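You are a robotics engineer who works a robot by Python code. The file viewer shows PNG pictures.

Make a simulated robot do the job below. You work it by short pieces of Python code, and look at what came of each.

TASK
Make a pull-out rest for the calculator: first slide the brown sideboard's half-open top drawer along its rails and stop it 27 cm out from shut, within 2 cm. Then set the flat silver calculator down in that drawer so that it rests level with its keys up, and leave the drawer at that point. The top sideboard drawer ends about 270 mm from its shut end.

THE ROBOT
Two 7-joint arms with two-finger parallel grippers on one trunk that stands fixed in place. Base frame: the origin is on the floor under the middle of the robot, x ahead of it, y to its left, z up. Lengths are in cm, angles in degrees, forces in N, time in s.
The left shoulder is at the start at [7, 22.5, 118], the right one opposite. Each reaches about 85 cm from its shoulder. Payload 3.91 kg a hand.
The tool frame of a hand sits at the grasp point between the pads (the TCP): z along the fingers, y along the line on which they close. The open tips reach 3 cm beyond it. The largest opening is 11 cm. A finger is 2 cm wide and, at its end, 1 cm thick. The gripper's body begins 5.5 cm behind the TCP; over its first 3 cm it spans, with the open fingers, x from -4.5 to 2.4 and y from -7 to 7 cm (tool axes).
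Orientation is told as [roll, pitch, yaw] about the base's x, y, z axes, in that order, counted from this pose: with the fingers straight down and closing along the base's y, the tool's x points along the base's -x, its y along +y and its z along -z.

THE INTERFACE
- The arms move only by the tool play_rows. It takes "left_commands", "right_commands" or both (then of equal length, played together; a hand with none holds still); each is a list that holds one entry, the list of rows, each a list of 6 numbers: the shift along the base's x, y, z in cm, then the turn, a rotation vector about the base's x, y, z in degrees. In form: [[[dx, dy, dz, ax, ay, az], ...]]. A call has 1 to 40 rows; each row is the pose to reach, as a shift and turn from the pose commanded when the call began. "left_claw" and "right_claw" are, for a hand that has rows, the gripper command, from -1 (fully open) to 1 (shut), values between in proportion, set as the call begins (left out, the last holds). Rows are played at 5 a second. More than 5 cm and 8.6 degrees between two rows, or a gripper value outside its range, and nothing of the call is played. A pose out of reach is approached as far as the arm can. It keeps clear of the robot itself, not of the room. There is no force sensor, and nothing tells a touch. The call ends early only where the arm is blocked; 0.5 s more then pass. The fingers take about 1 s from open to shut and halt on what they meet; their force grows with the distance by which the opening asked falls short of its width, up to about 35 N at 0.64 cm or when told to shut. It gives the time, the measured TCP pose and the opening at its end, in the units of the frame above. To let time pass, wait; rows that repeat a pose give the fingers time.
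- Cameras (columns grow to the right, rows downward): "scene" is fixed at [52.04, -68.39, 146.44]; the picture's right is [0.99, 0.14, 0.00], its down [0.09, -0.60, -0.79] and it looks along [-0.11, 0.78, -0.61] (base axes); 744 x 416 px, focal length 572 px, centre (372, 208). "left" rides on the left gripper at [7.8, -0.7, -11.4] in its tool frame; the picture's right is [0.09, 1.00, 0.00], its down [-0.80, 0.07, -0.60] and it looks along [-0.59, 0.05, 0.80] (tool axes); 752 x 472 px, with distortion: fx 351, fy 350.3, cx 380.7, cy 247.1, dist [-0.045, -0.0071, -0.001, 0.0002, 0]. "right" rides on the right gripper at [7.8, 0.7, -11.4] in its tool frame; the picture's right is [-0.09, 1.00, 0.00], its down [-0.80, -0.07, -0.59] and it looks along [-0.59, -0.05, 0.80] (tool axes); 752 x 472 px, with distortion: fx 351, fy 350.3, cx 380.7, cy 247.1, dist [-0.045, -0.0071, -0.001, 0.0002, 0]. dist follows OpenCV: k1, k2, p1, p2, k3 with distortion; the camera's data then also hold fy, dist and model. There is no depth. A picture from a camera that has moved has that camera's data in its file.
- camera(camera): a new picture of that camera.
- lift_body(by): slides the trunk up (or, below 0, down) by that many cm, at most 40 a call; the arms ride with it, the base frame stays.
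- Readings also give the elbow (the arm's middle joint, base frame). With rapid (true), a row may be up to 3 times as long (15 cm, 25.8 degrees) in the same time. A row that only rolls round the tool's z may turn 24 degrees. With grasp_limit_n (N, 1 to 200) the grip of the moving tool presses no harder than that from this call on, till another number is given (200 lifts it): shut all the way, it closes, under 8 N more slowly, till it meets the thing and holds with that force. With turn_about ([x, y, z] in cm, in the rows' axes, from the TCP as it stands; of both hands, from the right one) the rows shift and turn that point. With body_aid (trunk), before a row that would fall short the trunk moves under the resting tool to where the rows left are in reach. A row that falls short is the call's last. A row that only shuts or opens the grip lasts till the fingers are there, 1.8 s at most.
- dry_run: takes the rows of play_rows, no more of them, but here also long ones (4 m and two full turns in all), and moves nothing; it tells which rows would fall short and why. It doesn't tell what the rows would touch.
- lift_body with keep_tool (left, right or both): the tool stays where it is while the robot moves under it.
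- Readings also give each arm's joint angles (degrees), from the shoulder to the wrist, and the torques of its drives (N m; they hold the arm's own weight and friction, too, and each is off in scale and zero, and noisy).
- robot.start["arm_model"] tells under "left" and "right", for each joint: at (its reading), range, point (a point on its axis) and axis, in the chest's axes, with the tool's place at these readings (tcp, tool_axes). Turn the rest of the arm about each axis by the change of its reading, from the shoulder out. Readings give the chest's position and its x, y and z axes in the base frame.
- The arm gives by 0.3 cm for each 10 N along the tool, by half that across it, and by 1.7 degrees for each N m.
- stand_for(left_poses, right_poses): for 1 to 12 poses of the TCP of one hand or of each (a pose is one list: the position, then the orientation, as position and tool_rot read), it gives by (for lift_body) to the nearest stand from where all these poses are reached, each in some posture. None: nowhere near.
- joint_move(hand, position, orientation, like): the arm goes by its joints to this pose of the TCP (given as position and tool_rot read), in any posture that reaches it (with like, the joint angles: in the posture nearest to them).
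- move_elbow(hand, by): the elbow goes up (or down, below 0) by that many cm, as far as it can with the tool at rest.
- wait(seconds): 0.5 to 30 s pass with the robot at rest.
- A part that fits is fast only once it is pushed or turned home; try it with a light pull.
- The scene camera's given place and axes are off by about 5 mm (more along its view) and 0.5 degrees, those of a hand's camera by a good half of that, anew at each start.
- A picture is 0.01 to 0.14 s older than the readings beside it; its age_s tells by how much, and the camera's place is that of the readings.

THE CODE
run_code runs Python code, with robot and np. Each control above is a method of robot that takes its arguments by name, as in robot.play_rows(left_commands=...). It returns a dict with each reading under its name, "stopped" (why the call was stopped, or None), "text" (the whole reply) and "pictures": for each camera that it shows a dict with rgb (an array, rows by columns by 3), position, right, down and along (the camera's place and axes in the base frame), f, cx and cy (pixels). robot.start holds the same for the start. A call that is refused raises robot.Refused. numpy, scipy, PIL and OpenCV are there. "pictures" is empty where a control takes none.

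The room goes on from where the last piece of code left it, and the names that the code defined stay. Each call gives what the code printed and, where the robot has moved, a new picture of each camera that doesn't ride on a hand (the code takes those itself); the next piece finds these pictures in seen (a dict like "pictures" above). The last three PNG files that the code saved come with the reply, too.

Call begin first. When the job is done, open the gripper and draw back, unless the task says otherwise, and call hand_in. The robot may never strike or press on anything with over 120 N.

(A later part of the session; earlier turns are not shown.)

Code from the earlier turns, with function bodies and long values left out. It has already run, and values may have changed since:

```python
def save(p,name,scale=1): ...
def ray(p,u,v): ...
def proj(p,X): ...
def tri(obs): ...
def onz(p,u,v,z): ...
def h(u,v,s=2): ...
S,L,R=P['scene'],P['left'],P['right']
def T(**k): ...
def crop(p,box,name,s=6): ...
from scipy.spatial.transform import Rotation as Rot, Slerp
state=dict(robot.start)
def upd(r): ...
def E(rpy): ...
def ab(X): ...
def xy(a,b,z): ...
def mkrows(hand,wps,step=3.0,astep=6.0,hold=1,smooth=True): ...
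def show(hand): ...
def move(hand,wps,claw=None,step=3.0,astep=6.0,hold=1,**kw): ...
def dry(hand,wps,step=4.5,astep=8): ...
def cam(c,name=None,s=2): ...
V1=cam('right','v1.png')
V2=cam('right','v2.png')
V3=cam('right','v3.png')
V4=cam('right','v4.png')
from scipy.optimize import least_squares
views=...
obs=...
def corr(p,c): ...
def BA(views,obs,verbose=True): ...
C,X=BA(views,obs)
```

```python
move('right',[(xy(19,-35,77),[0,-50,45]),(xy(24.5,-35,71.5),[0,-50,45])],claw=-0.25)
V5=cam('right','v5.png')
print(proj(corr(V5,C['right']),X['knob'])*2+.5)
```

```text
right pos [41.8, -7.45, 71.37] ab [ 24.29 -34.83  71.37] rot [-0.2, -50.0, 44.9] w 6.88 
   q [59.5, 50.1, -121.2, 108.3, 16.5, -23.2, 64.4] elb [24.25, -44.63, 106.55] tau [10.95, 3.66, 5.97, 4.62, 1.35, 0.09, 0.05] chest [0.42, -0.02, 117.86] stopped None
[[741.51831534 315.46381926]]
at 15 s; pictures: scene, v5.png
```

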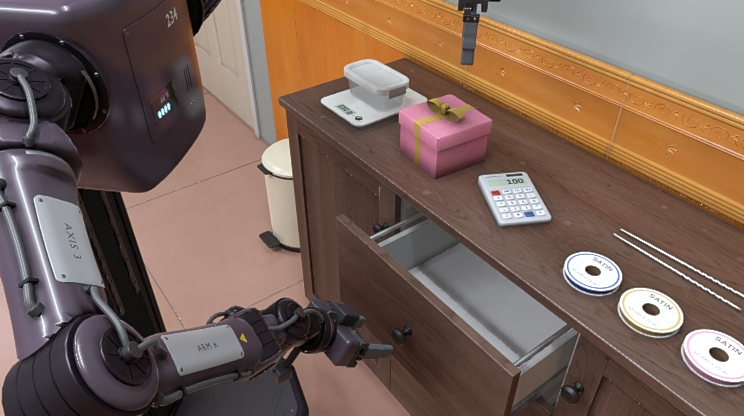

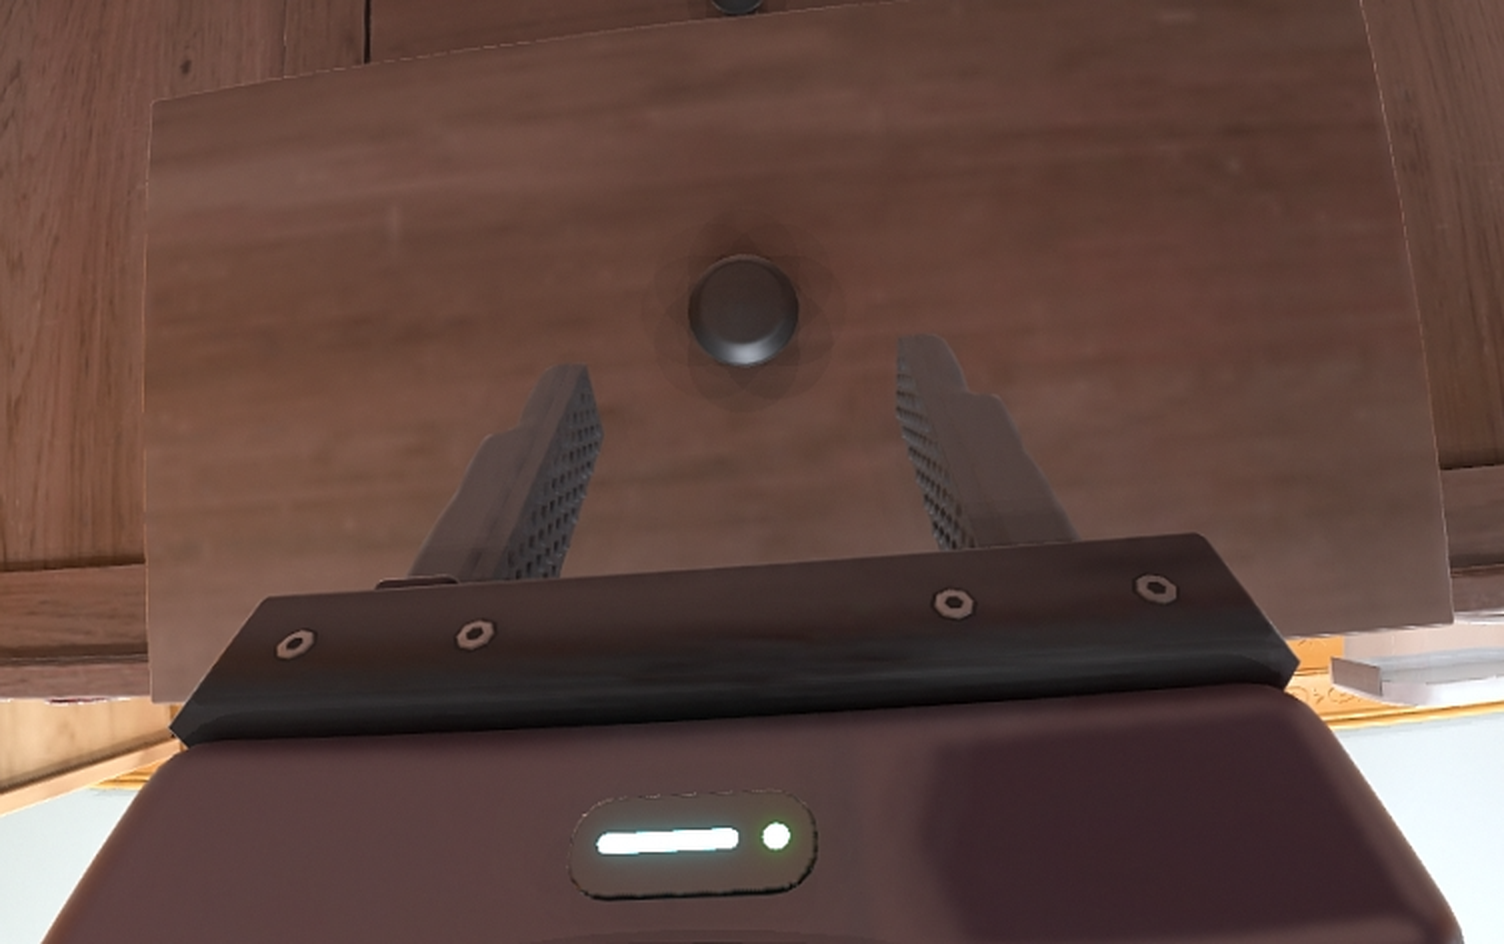

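```python
move('right',[(xy(30.35,-34.95,66.95),[0,-50,45])],step=1.2,hold=2)
V6=cam('right','v6.png')
print(proj(corr(V6,C['right']),X['knob'])*2+.5)
crop(cam('scene'),(320,270,480,390),'c1.png',7)
```

```text
right pos [45.97, -2.98, 66.85] ab [ 30.4  -34.61  66.85] rot [-0.1, -49.9, 44.9] w 6.88 
   q [55.9, 36.6, -117.9, 92.0, 14.3, -21.2, 70.0] elb [27.38, -38.69, 103.03] tau [12.22, 2.01, 6.48, 4.03, 1.47, -0.05, 0.04] chest [0.47, 0.03, 117.91] stopped None
[[733.5140068  432.60577581]]
at 17 s; pictures: scene, v6.png, c1.png
```

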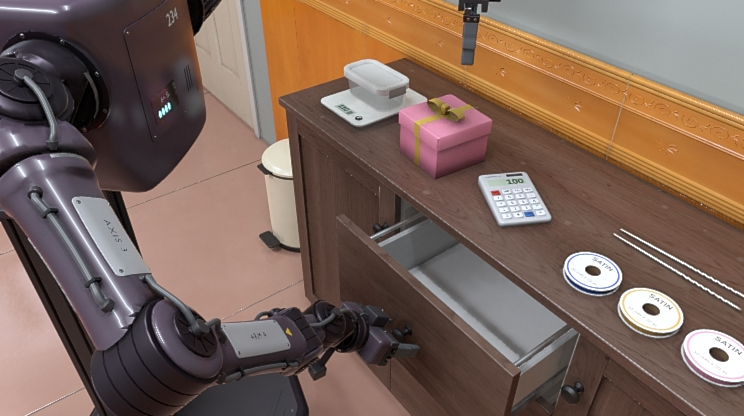

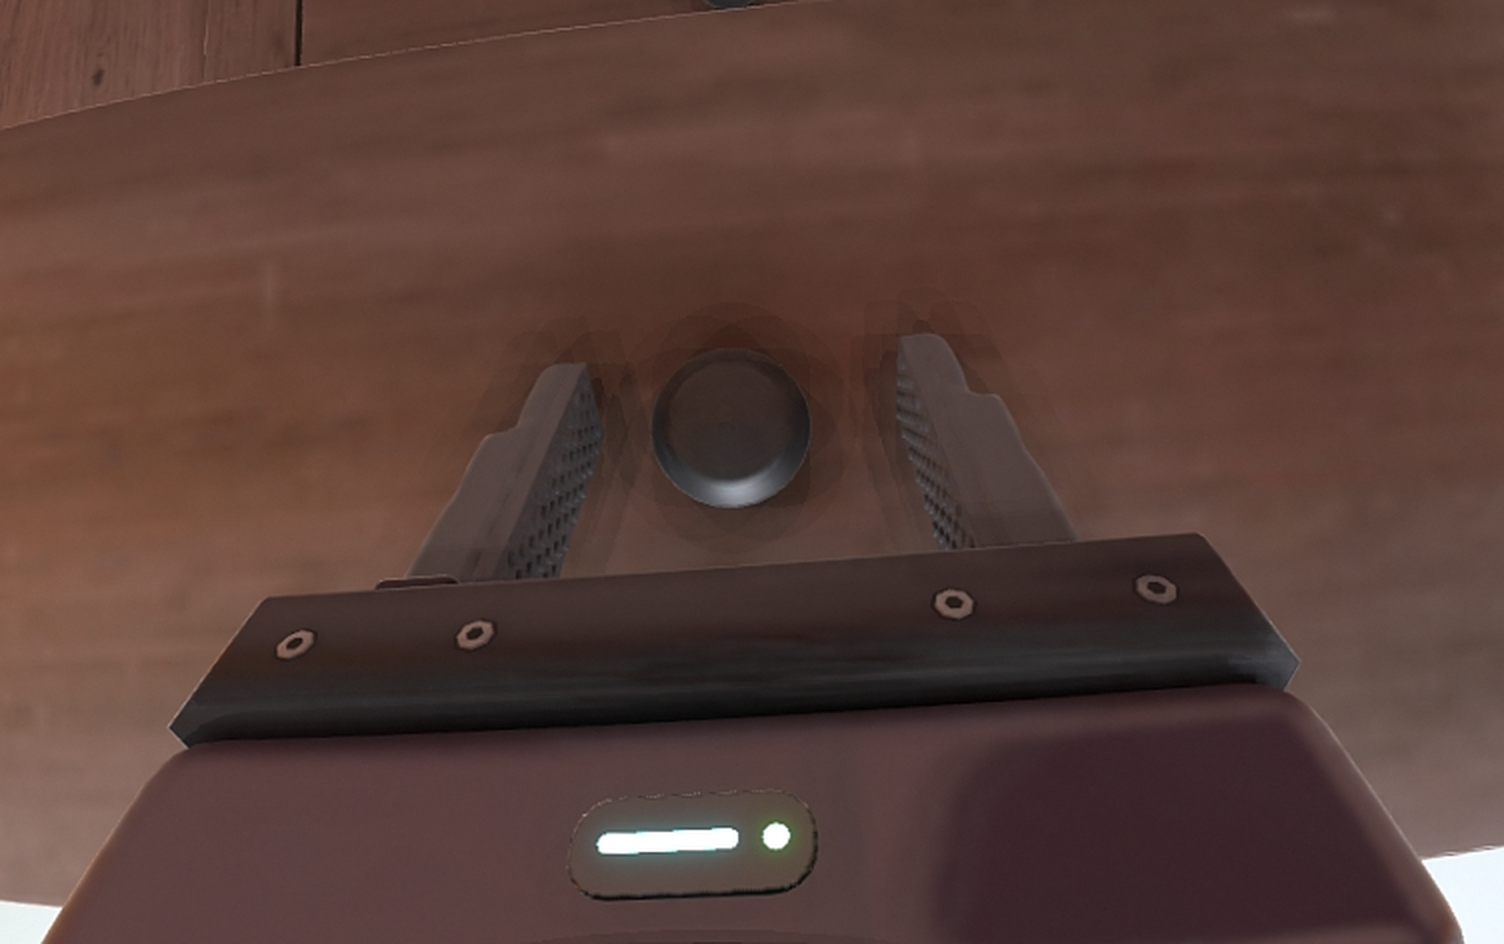

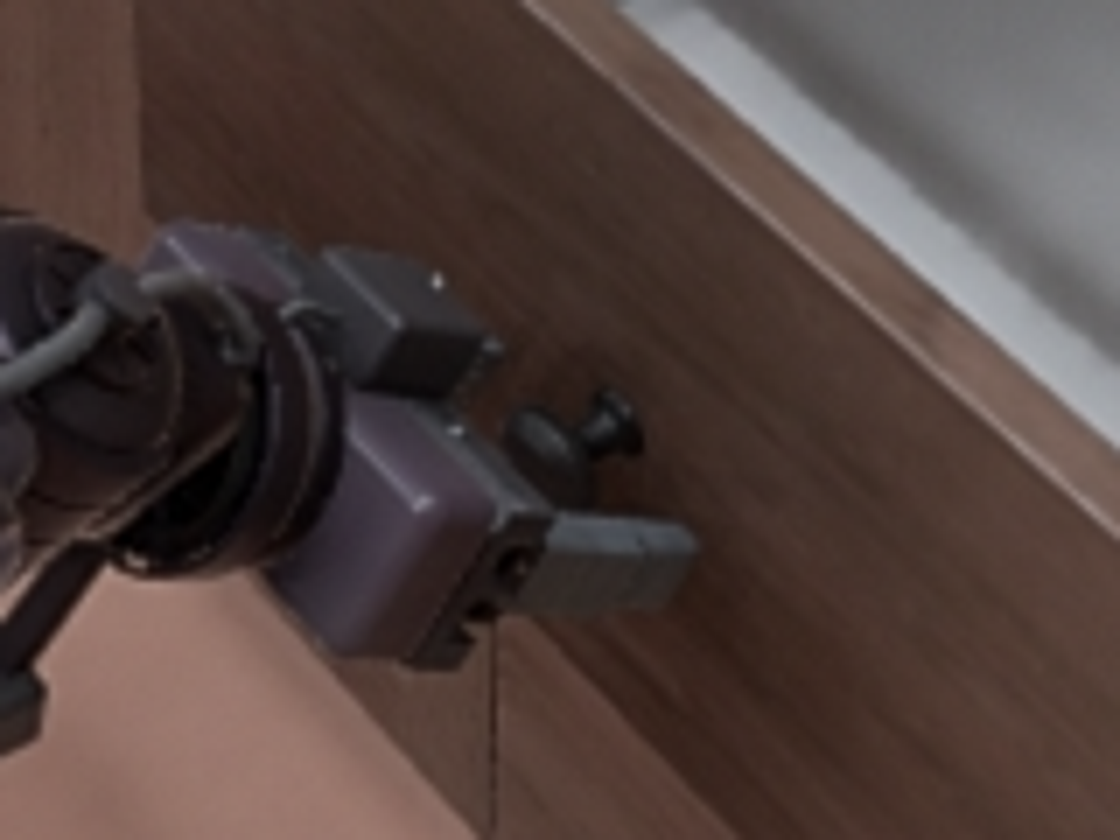

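```python
move('right',[(xy(30.4,-35.0,66.85),[0,-50,45])],step=1.2,hold=2)
def grip(hand,v,n=6,**kw):
    r=upd(robot.play_rows(**{hand+'_commands':[[[0]*6]*n],hand+'_claw':v},**kw)); show(hand); return r
grip('right',1,grasp_limit_n=30)
G0=ab(state['right_position'])
V7=cam('right','v7.png',1)
def rel(hand,d,n,hold=2,**kw):
    d=np.array(d,float)
    rows=[[*map(float,d*(0.5-0.5*np.cos(np.pi*i/n))),0,0,0] for i in range(1,n+1)]
    rows+=[rows[-1]]*hold
    r=upd(robot.play_rows(**{hand+'_commands':[rows]},**kw)); show(hand)
    if r['stopped']: print(r['text'])
    return r
rel('right',xy(-3,0,0),8)
V8=cam('right','v8.png',1)
```

```text
right pos [46.38, -3.68, 66.83] ab [ 30.19 -35.4   66.83] rot [0.0, -50.0, 45.3] w 6.88 
   q [56.3, 37.1, -117.9, 91.8, 13.8, -20.1, 70.0] elb [27.19, -39.21, 103.15] tau [12.08, 1.85, 5.94, 4.03, 1.42, 0.1, 0.07] chest [0.47, 0.02, 117.91] stopped None
right pos [46.14, -3.31, 66.94] ab [ 30.29 -34.97  66.94] rot [0.7, -49.9, 44.7] w 3.44 
   q [56.1, 37.1, -117.7, 91.7, 13.6, -19.7, 70.3] elb [27.05, -39.25, 103.47] tau [12.69, 3.19, 7.11, 2.54, 1.8, -0.38, -0.07] chest [0.51, 0.15, 117.83] stopped None
right pos [44.68, -4.83, 66.89] ab [ 28.18 -35.01  66.89] rot [0.7, -50.4, 44.8] w 3.44 
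   q [55.7, 40.2, -119.8, 94.5, 17.0, -19.3, 68.1] elb [26.22, -40.3, 103.46] tau [10.19, 7.52, 2.78, 2.53, 0.47, -1.0, -0.07] chest [0.55, 0.13, 117.95] stopped None
at 23 s; pictures: scene, v7.png, v8.png
```

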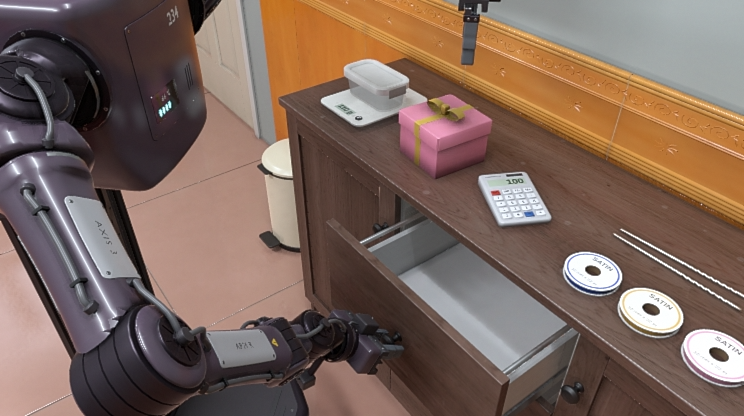

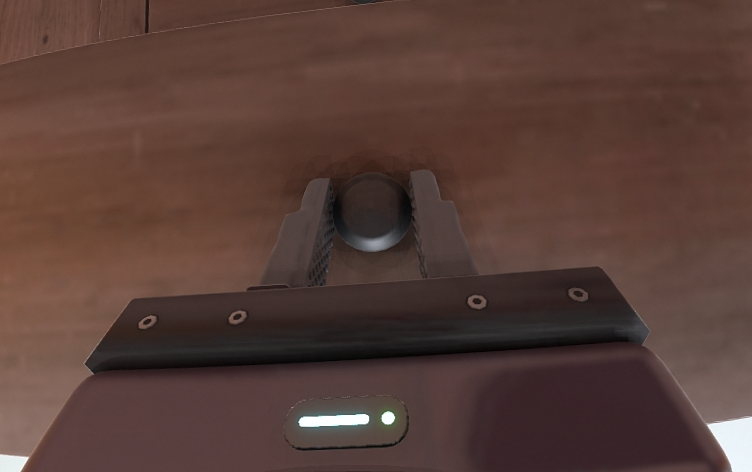

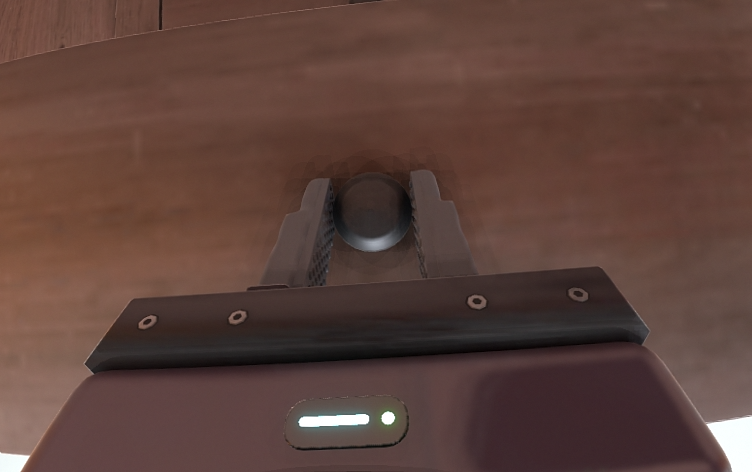

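```python
rel('right',xy(-8.3,0,0),20,hold=3)
V9=cam('right','v9.png',1)
print('pulled',G0[0]-ab(state['right_position'])[0])
s=cam('scene'); sc=corr(s,C['scene'])
crop(s,(250,200,600,416),'c1.png',4)
```

```text
right pos [38.63, -10.77, 66.85] ab [ 19.7  -34.93  66.85] rot [0.6, -50.4, 44.9] w 3.44 
   q [50.6, 52.3, -121.5, 102.7, 23.8, -15.6, 58.5] elb [21.57, -45.58, 104.89] tau [8.08, 9.65, 2.48, 3.05, 1.1, -0.76, -0.04] chest [0.53, 0.11, 118.01] stopped None
pulled 10.585388514362613
at 27 s; pictures: scene, v9.png, c1.png
```

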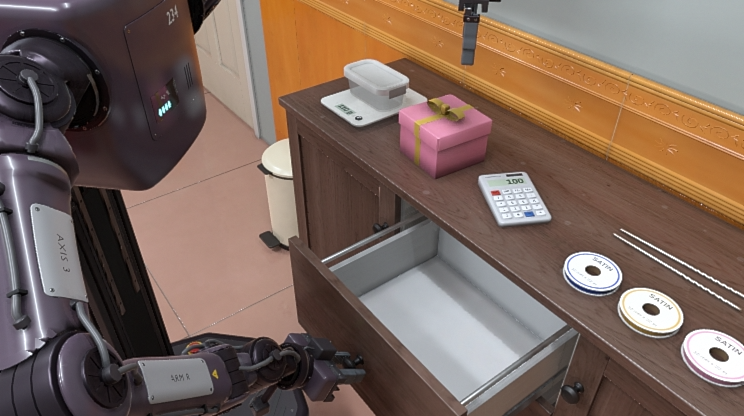

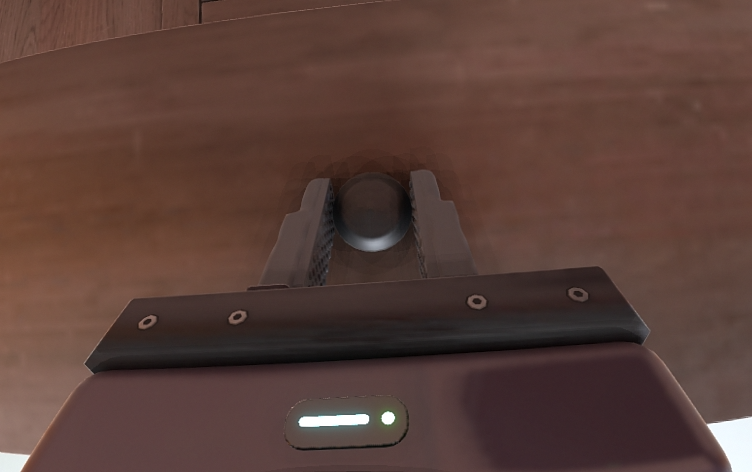

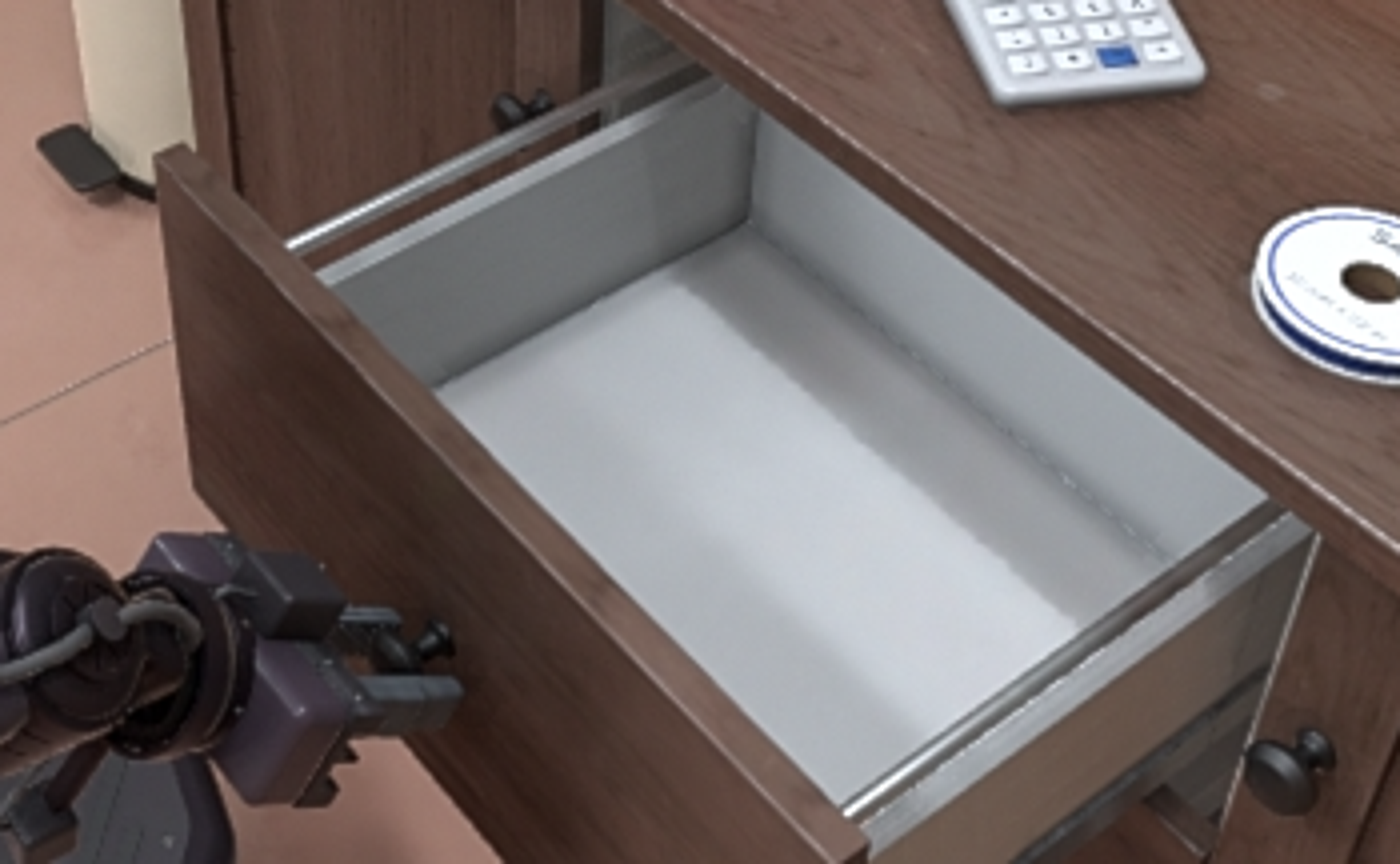

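```python
rel('right',xy(-1.0,0,0),5,hold=3)
print('pulled',G0[0]-ab(state['right_position'])[0])
rel('right',xy(0.6,0.3,0),4,hold=2)
print('pulled',G0[0]-ab(state['right_position'])[0])
grip('right',-0.25)
rel('right',xy(-4,-1,4),8,hold=1)
V10=cam('right','v10.png',2)
s=cam('scene'); sc=corr(s,C['scene'])
crop(s,(250,200,600,416),'c1.png',4)
```

```text
right pos [38.02, -11.56, 66.89] ab [ 18.71 -35.06  66.89] rot [0.6, -50.2, 45.0] w 3.44 
   q [50.1, 53.5, -121.9, 103.4, 24.6, -15.0, 57.6] elb [21.26, -45.74, 104.83] tau [7.08, 10.02, 2.35, 3.36, 0.96, -0.59, -0.03] chest [0.53, 0.1, 118.01] stopped None
pulled 11.575338008023781
right pos [38.02, -11.56, 66.9] ab [ 18.71 -35.06  66.9 ] rot [0.5, -50.1, 45.0] w 3.44 
   q [50.1, 53.3, -121.6, 103.3, 24.2, -15.2, 57.6] elb [21.08, -45.52, 105.1] tau [7.37, 3.79, 3.56, 5.26, 0.79, 0.28, -0.07] chest [0.44, -0.04, 118.18] stopped None
pulled 11.575338008023781
right pos [37.99, -11.24, 66.93] ab [ 18.92 -34.81  66.93] rot [0.5, -50.3, 44.9] w 6.92 
   q [50.0, 53.1, -121.5, 103.3, 24.2, -15.4, 57.7] elb [21.09, -45.32, 104.86] tau [8.54, 4.71, 4.62, 4.63, 1.28, 0.27, 0.08] chest [0.45, -0.0, 118.17] stopped None
right pos [35.89, -14.89, 70.99] ab [ 14.85 -35.91  70.99] rot [0.5, -50.3, 44.9] w 6.92 
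   q [52.8, 65.0, -122.7, 113.6, 22.5, -13.2, 53.7] elb [17.72, -49.18, 108.66] tau [7.68, 5.02, 4.06, 5.23, 1.17, 0.23, 0.06] chest [0.43, -0.02, 118.17] stopped None
at 35 s; pictures: scene, v10.png, c1.png
```

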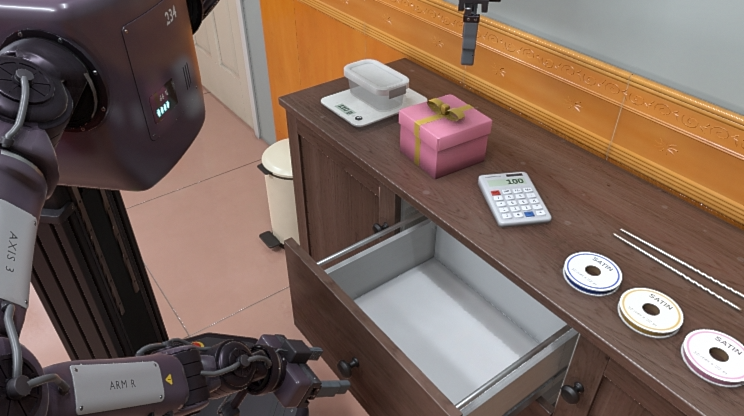

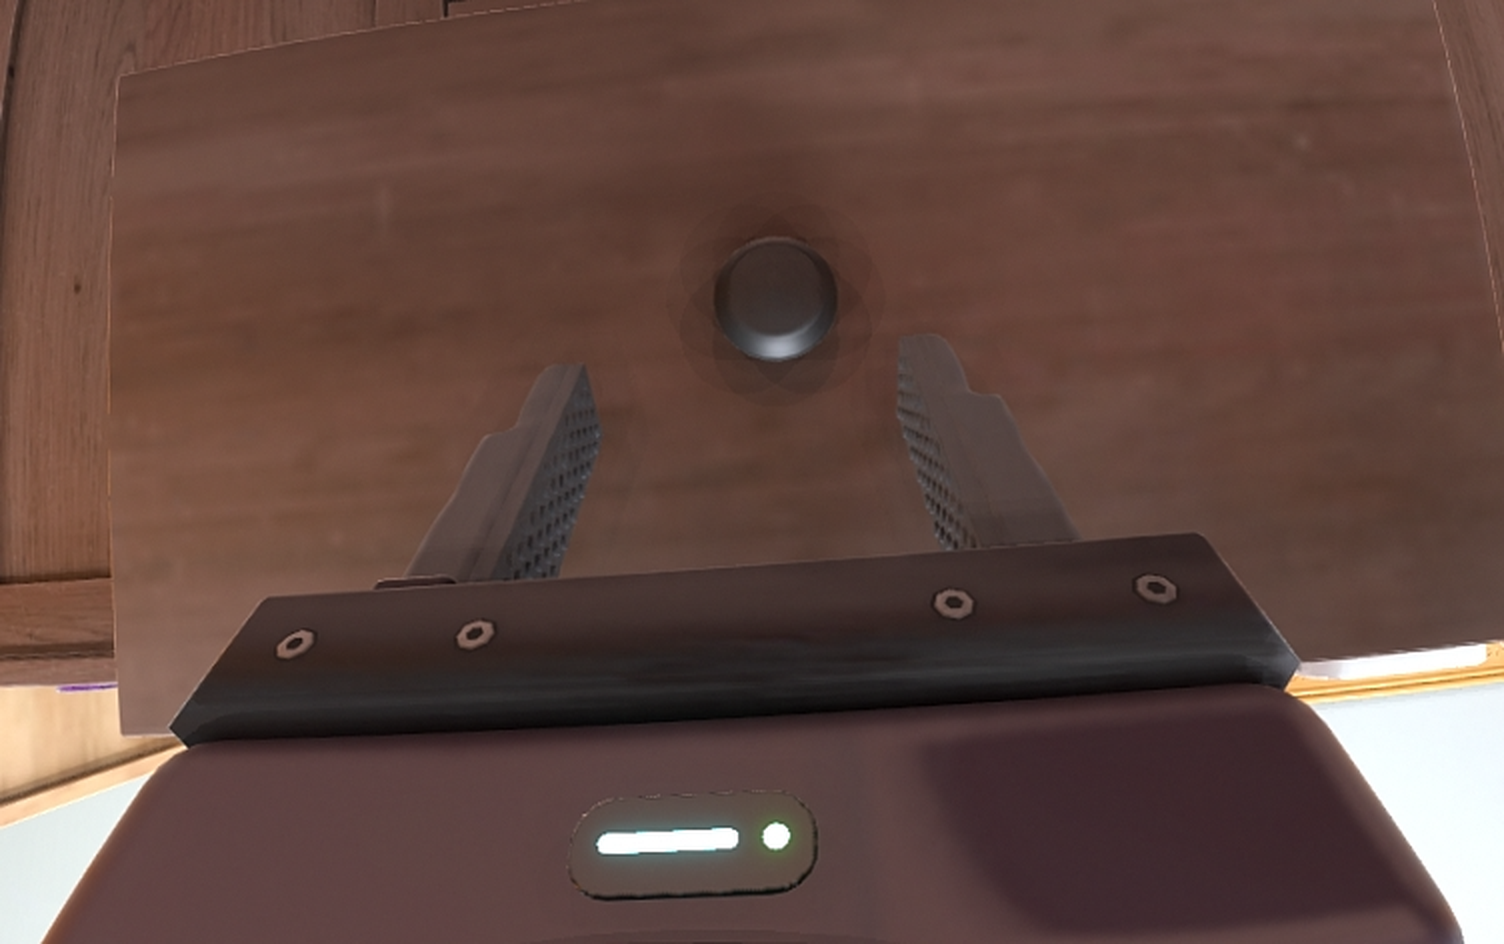

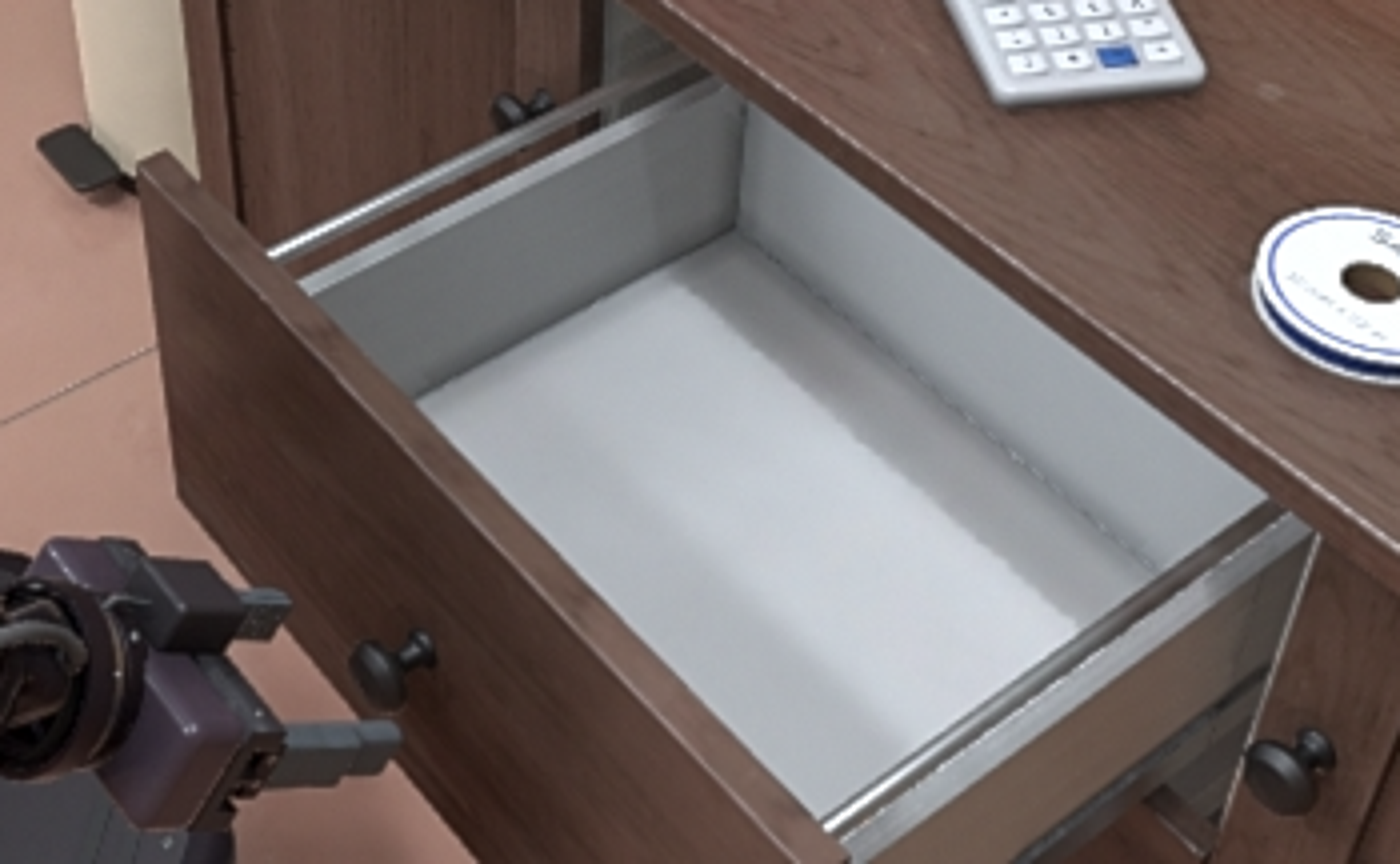

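```python
S2=s
print('left corner now',ab(onz(sc,250+138/4-.375,200+165/4-.375,77.7)), 'knob',ab(onz(sc,250+379/4-.375,200+673/4-.375,66.05)))
wp=[(xy(13,-42,86),[0,-30,45]),(xy(20,-42,100),[0,0,45])]
dry('right',wp)
move('right',wp,claw=-1)
V11=cam('right','v11.png')
move('right',[(xy(42,-38,100),[0,10,45])])
V12=cam('right','v12.png')
```

```text
left corner now [ 22.01445716 -12.35452529  77.7       ] knob [ 19.75387522 -34.95963947  66.05      ]
every row is in reach
right pos [43.91, -15.77, 99.82] ab [ 19.9  -42.2   99.82] rot [0.2, 0.4, 44.8] w 10.95 
   q [120.4, 39.7, -110.4, 112.9, -81.1, 21.2, 115.9] elb [28.3, -39.98, 129.58] tau [13.38, -0.34, 7.34, -2.12, 0.1, -0.21, 0.0] chest [0.54, 0.03, 117.95] stopped None
right pos [55.57, 1.74, 100.02] ab [ 40.52 -38.06 100.02] rot [-0.3, 9.1, 45.4] w 10.95 
   q [118.3, -17.1, -135.5, 51.8, -75.5, 56.3, 104.5] elb [32.63, -12.22, 130.25] tau [17.53, 4.97, 2.53, -5.98, -0.45, -0.13, 0.04] chest [0.67, 0.05, 118.07] stopped None
at 41 s; pictures: scene, v11.png, v12.png
```

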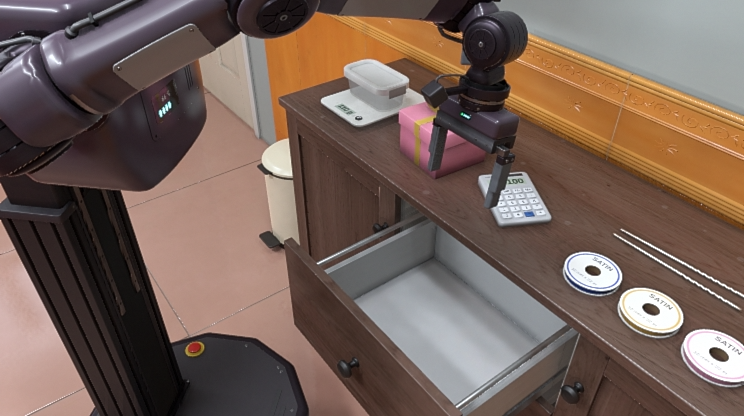

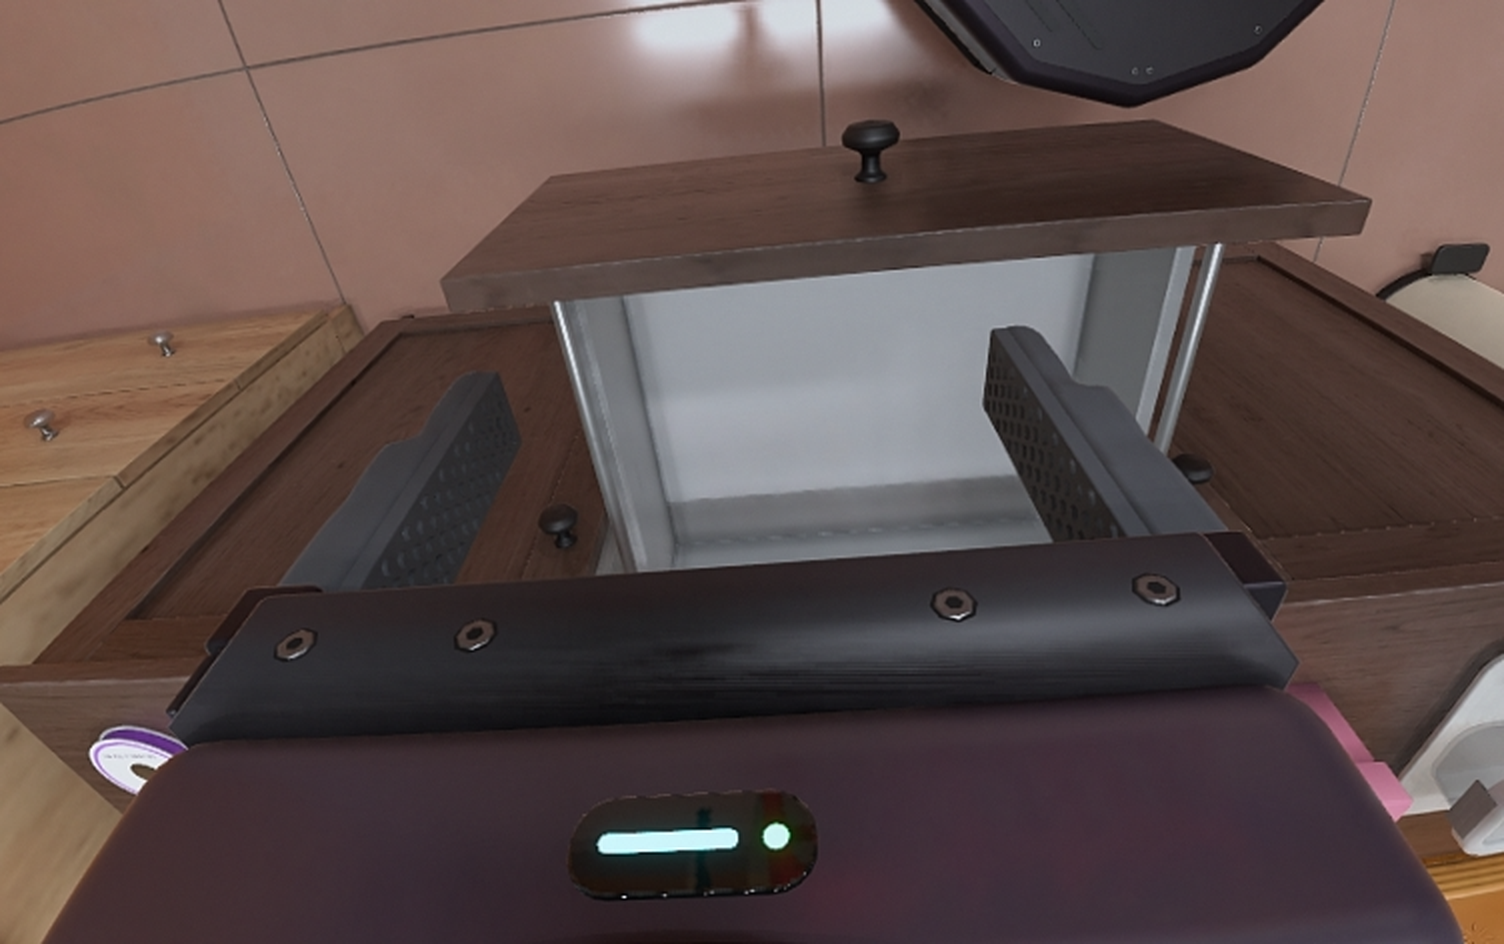

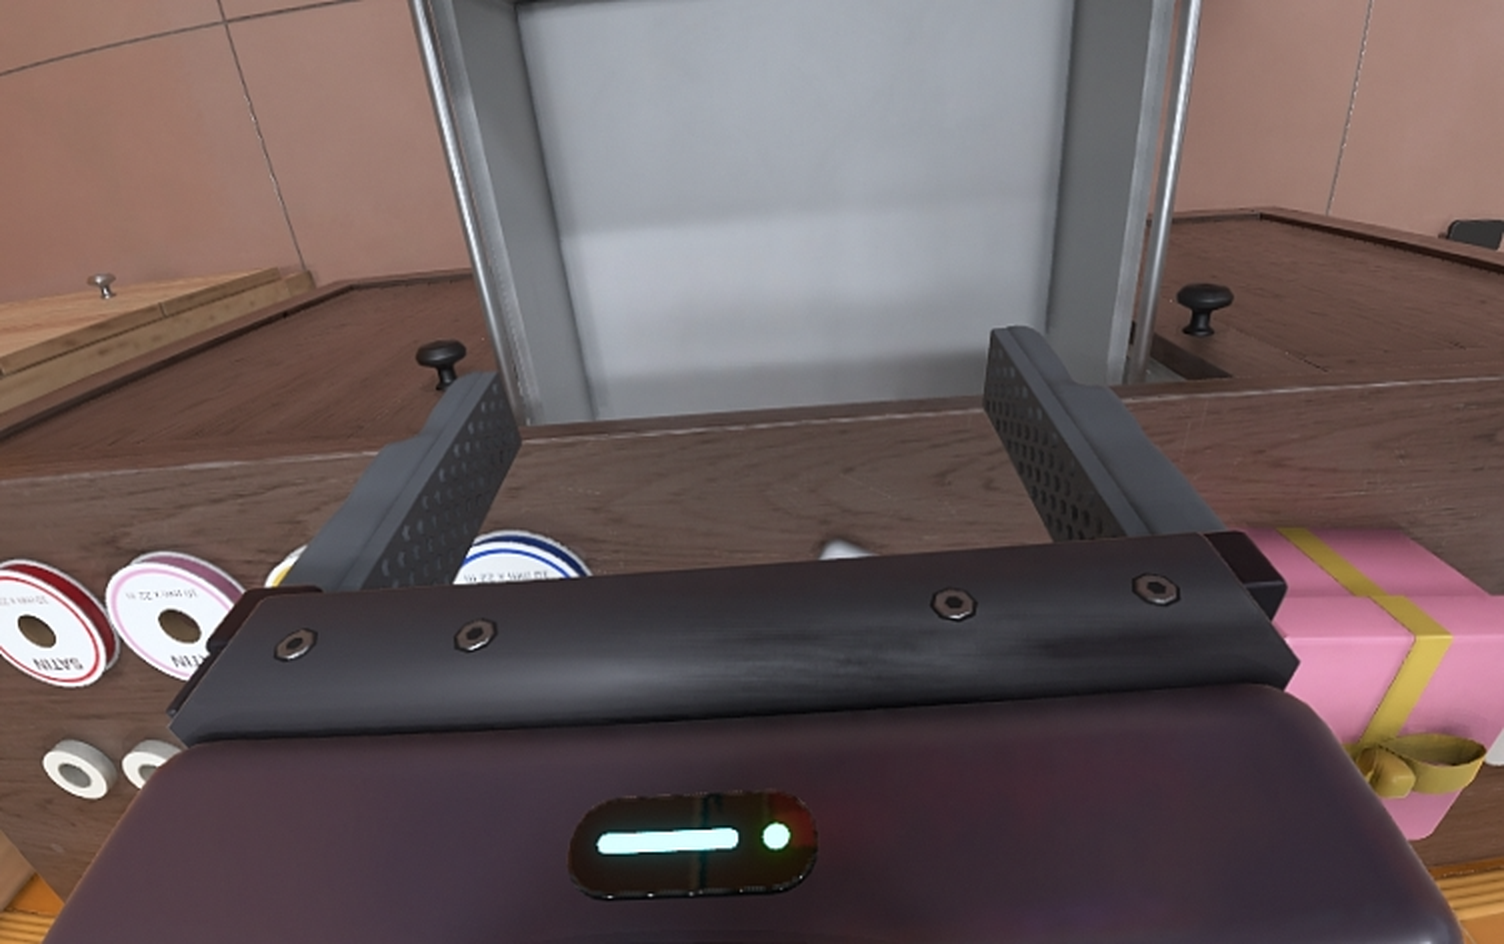

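```python
def cr(p): return corr(p,C['right'])
v11,v12=cr(V11),cr(V12)
for n,uv in dict(fr_out=(441,278),fl_out=(1371,198)).items(): print(n,ab(onz(v11,*h(*uv),77.62)).round(2))
print('knob',ab(onz(v11,*h(871,136),66.05)).round(2),'dknob',ab(onz(v11,*h(558,519),65.9)).round(2),ab(onz(v12,*h(441,353),65.9)).round(2),ab(onz(v12,*h(1205,297),65.9)).round(2))
def s4(u,v): return 250+u/4-.375,200+v/4-.375
for z in [56,58,60,62]:
    print('z',z)
    print(' left edge scene',ab(onz(sc,*s4(737,229),z)).round(2),ab(onz(sc,*s4(420,398),z)).round(2),' v12',ab(onz(v12,*h(1075,2),z)).round(2),ab(onz(v12,*h(1047,330),z)).round(2),'v11',ab(onz(v11,*h(1094,255),z)).round(2))
    print(' back edge scene',ab(onz(sc,*s4(1157,570),z)).round(2),' v11',ab(onz(v11,*h(677,548),z)).round(2),ab(onz(v11,*h(1035,517),z)).round(2))
    print(' right edge v12',ab(onz(v12,*h(515,8),z)).round(2),ab(onz(v12,*h(597,418),z)).round(2),'v11',ab(onz(v11,*h(622,297),z)).round(2))
for z in [79.5,80,80.5]:
    print('top edge',z,ab(onz(v12,*h(530,440),z)).round(2),ab(onz(v12,*h(1490,378),z)).round(2),ab(onz(v11,*h(1490,586),z)).round(2),ab(onz(v11,*h(10,682),z)).round(2),ab(onz(sc,*s4(1400,545),z)).round(2),ab(onz(corr(L,C['left']),*h(612,0),z)).round(2))
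crop(L,(240,100,420,240),'c1.png',8)
crop(R,(560,120,720,250),'c2.png',8)
crop(S2,(460,160,570,240),'c3.png',12)
```

```text
fr_out [ 22.47 -57.82  77.62]
fl_out [ 22.34 -12.24  77.62]
knob [ 20.06 -35.02  66.05] dknob [ 46.93 -61.03  65.9 ] [ 46.71 -60.97  65.9 ] [46.58 -8.98 65.9 ]
z 56
 left edge scene [ 58.21 -15.12  56.  ] [ 35.51 -15.12  56.  ]  v12 [ 28.17 -15.9   56.  ] [ 51.04 -15.69  56.  ] v11 [ 32.   -15.76  56.  ]
 back edge scene [ 58.57 -46.53  56.  ]  v11 [ 59.44 -53.88  56.  ] [ 58.85 -16.8   56.  ]
 right edge v12 [ 25.63 -54.14  56.  ] [ 56.08 -53.87  56.  ] v11 [ 32.11 -54.03  56.  ]
z 58
 left edge scene [ 56.67 -16.68  58.  ] [ 34.46 -16.68  58.  ]  v12 [ 28.39 -16.65  58.  ] [ 50.46 -16.44  58.  ] v11 [ 31.28 -16.67  58.  ]
 back edge scene [ 57.02 -47.4   58.  ]  v11 [ 57.74 -53.43  58.  ] [ 57.17 -17.67  58.  ]
 right edge v12 [ 25.94 -53.53  58.  ] [ 55.32 -53.28  58.  ] v11 [ 31.4  -53.57  58.  ]
z 60
 left edge scene [ 55.13 -18.24  60.  ] [ 33.42 -18.25  60.  ]  v12 [ 28.62 -17.39  60.  ] [ 49.88 -17.19  60.  ] v11 [ 30.57 -17.58  60.  ]
 back edge scene [ 55.47 -48.27  60.  ]  v11 [ 56.04 -52.97  60.  ] [ 55.5  -18.55  60.  ]
 right edge v12 [ 26.26 -52.93  60.  ] [ 54.57 -52.68  60.  ] v11 [ 30.68 -53.1   60.  ]
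z 62
 left edge scene [ 53.59 -19.8   62.  ] [ 32.37 -19.81  62.  ]  v12 [ 28.84 -18.13  62.  ] [ 49.3  -17.95  62.  ] v11 [ 29.85 -18.49  62.  ]
 back edge scene [ 53.92 -49.15  62.  ]  v11 [ 54.34 -52.51  62.  ] [ 53.82 -19.42  62.  ]
 right edge v12 [ 26.57 -52.33  62.  ] [ 53.81 -52.09  62.  ] v11 [ 29.96 -52.64  62.  ]
top edge 79.5 [ 48.14 -50.64  79.5 ] [48.03 -0.65 79.5 ] [48.7   6.56 79.5 ] [  48.68 -103.31   79.5 ] [ 48.64 -61.41  79.5 ] [ 47.45 -20.4   79.5 ]
top edge 80 [ 47.94 -50.44  80.  ] [47.83 -1.2  80.  ] [48.13  5.82 80.  ] [  48.12 -102.35   80.  ] [ 48.19 -61.59  80.  ] [ 47.51 -20.33  80.  ]
top edge 80.5 [ 47.73 -50.23  80.5 ] [47.63 -1.74 80.5 ] [47.56  5.08 80.5 ] [  47.55 -101.39   80.5 ] [ 47.74 -61.77  80.5 ] [ 47.56 -20.25  80.5 ]
at 41 s; pictures: c1.png, c2.png, c3.png
```

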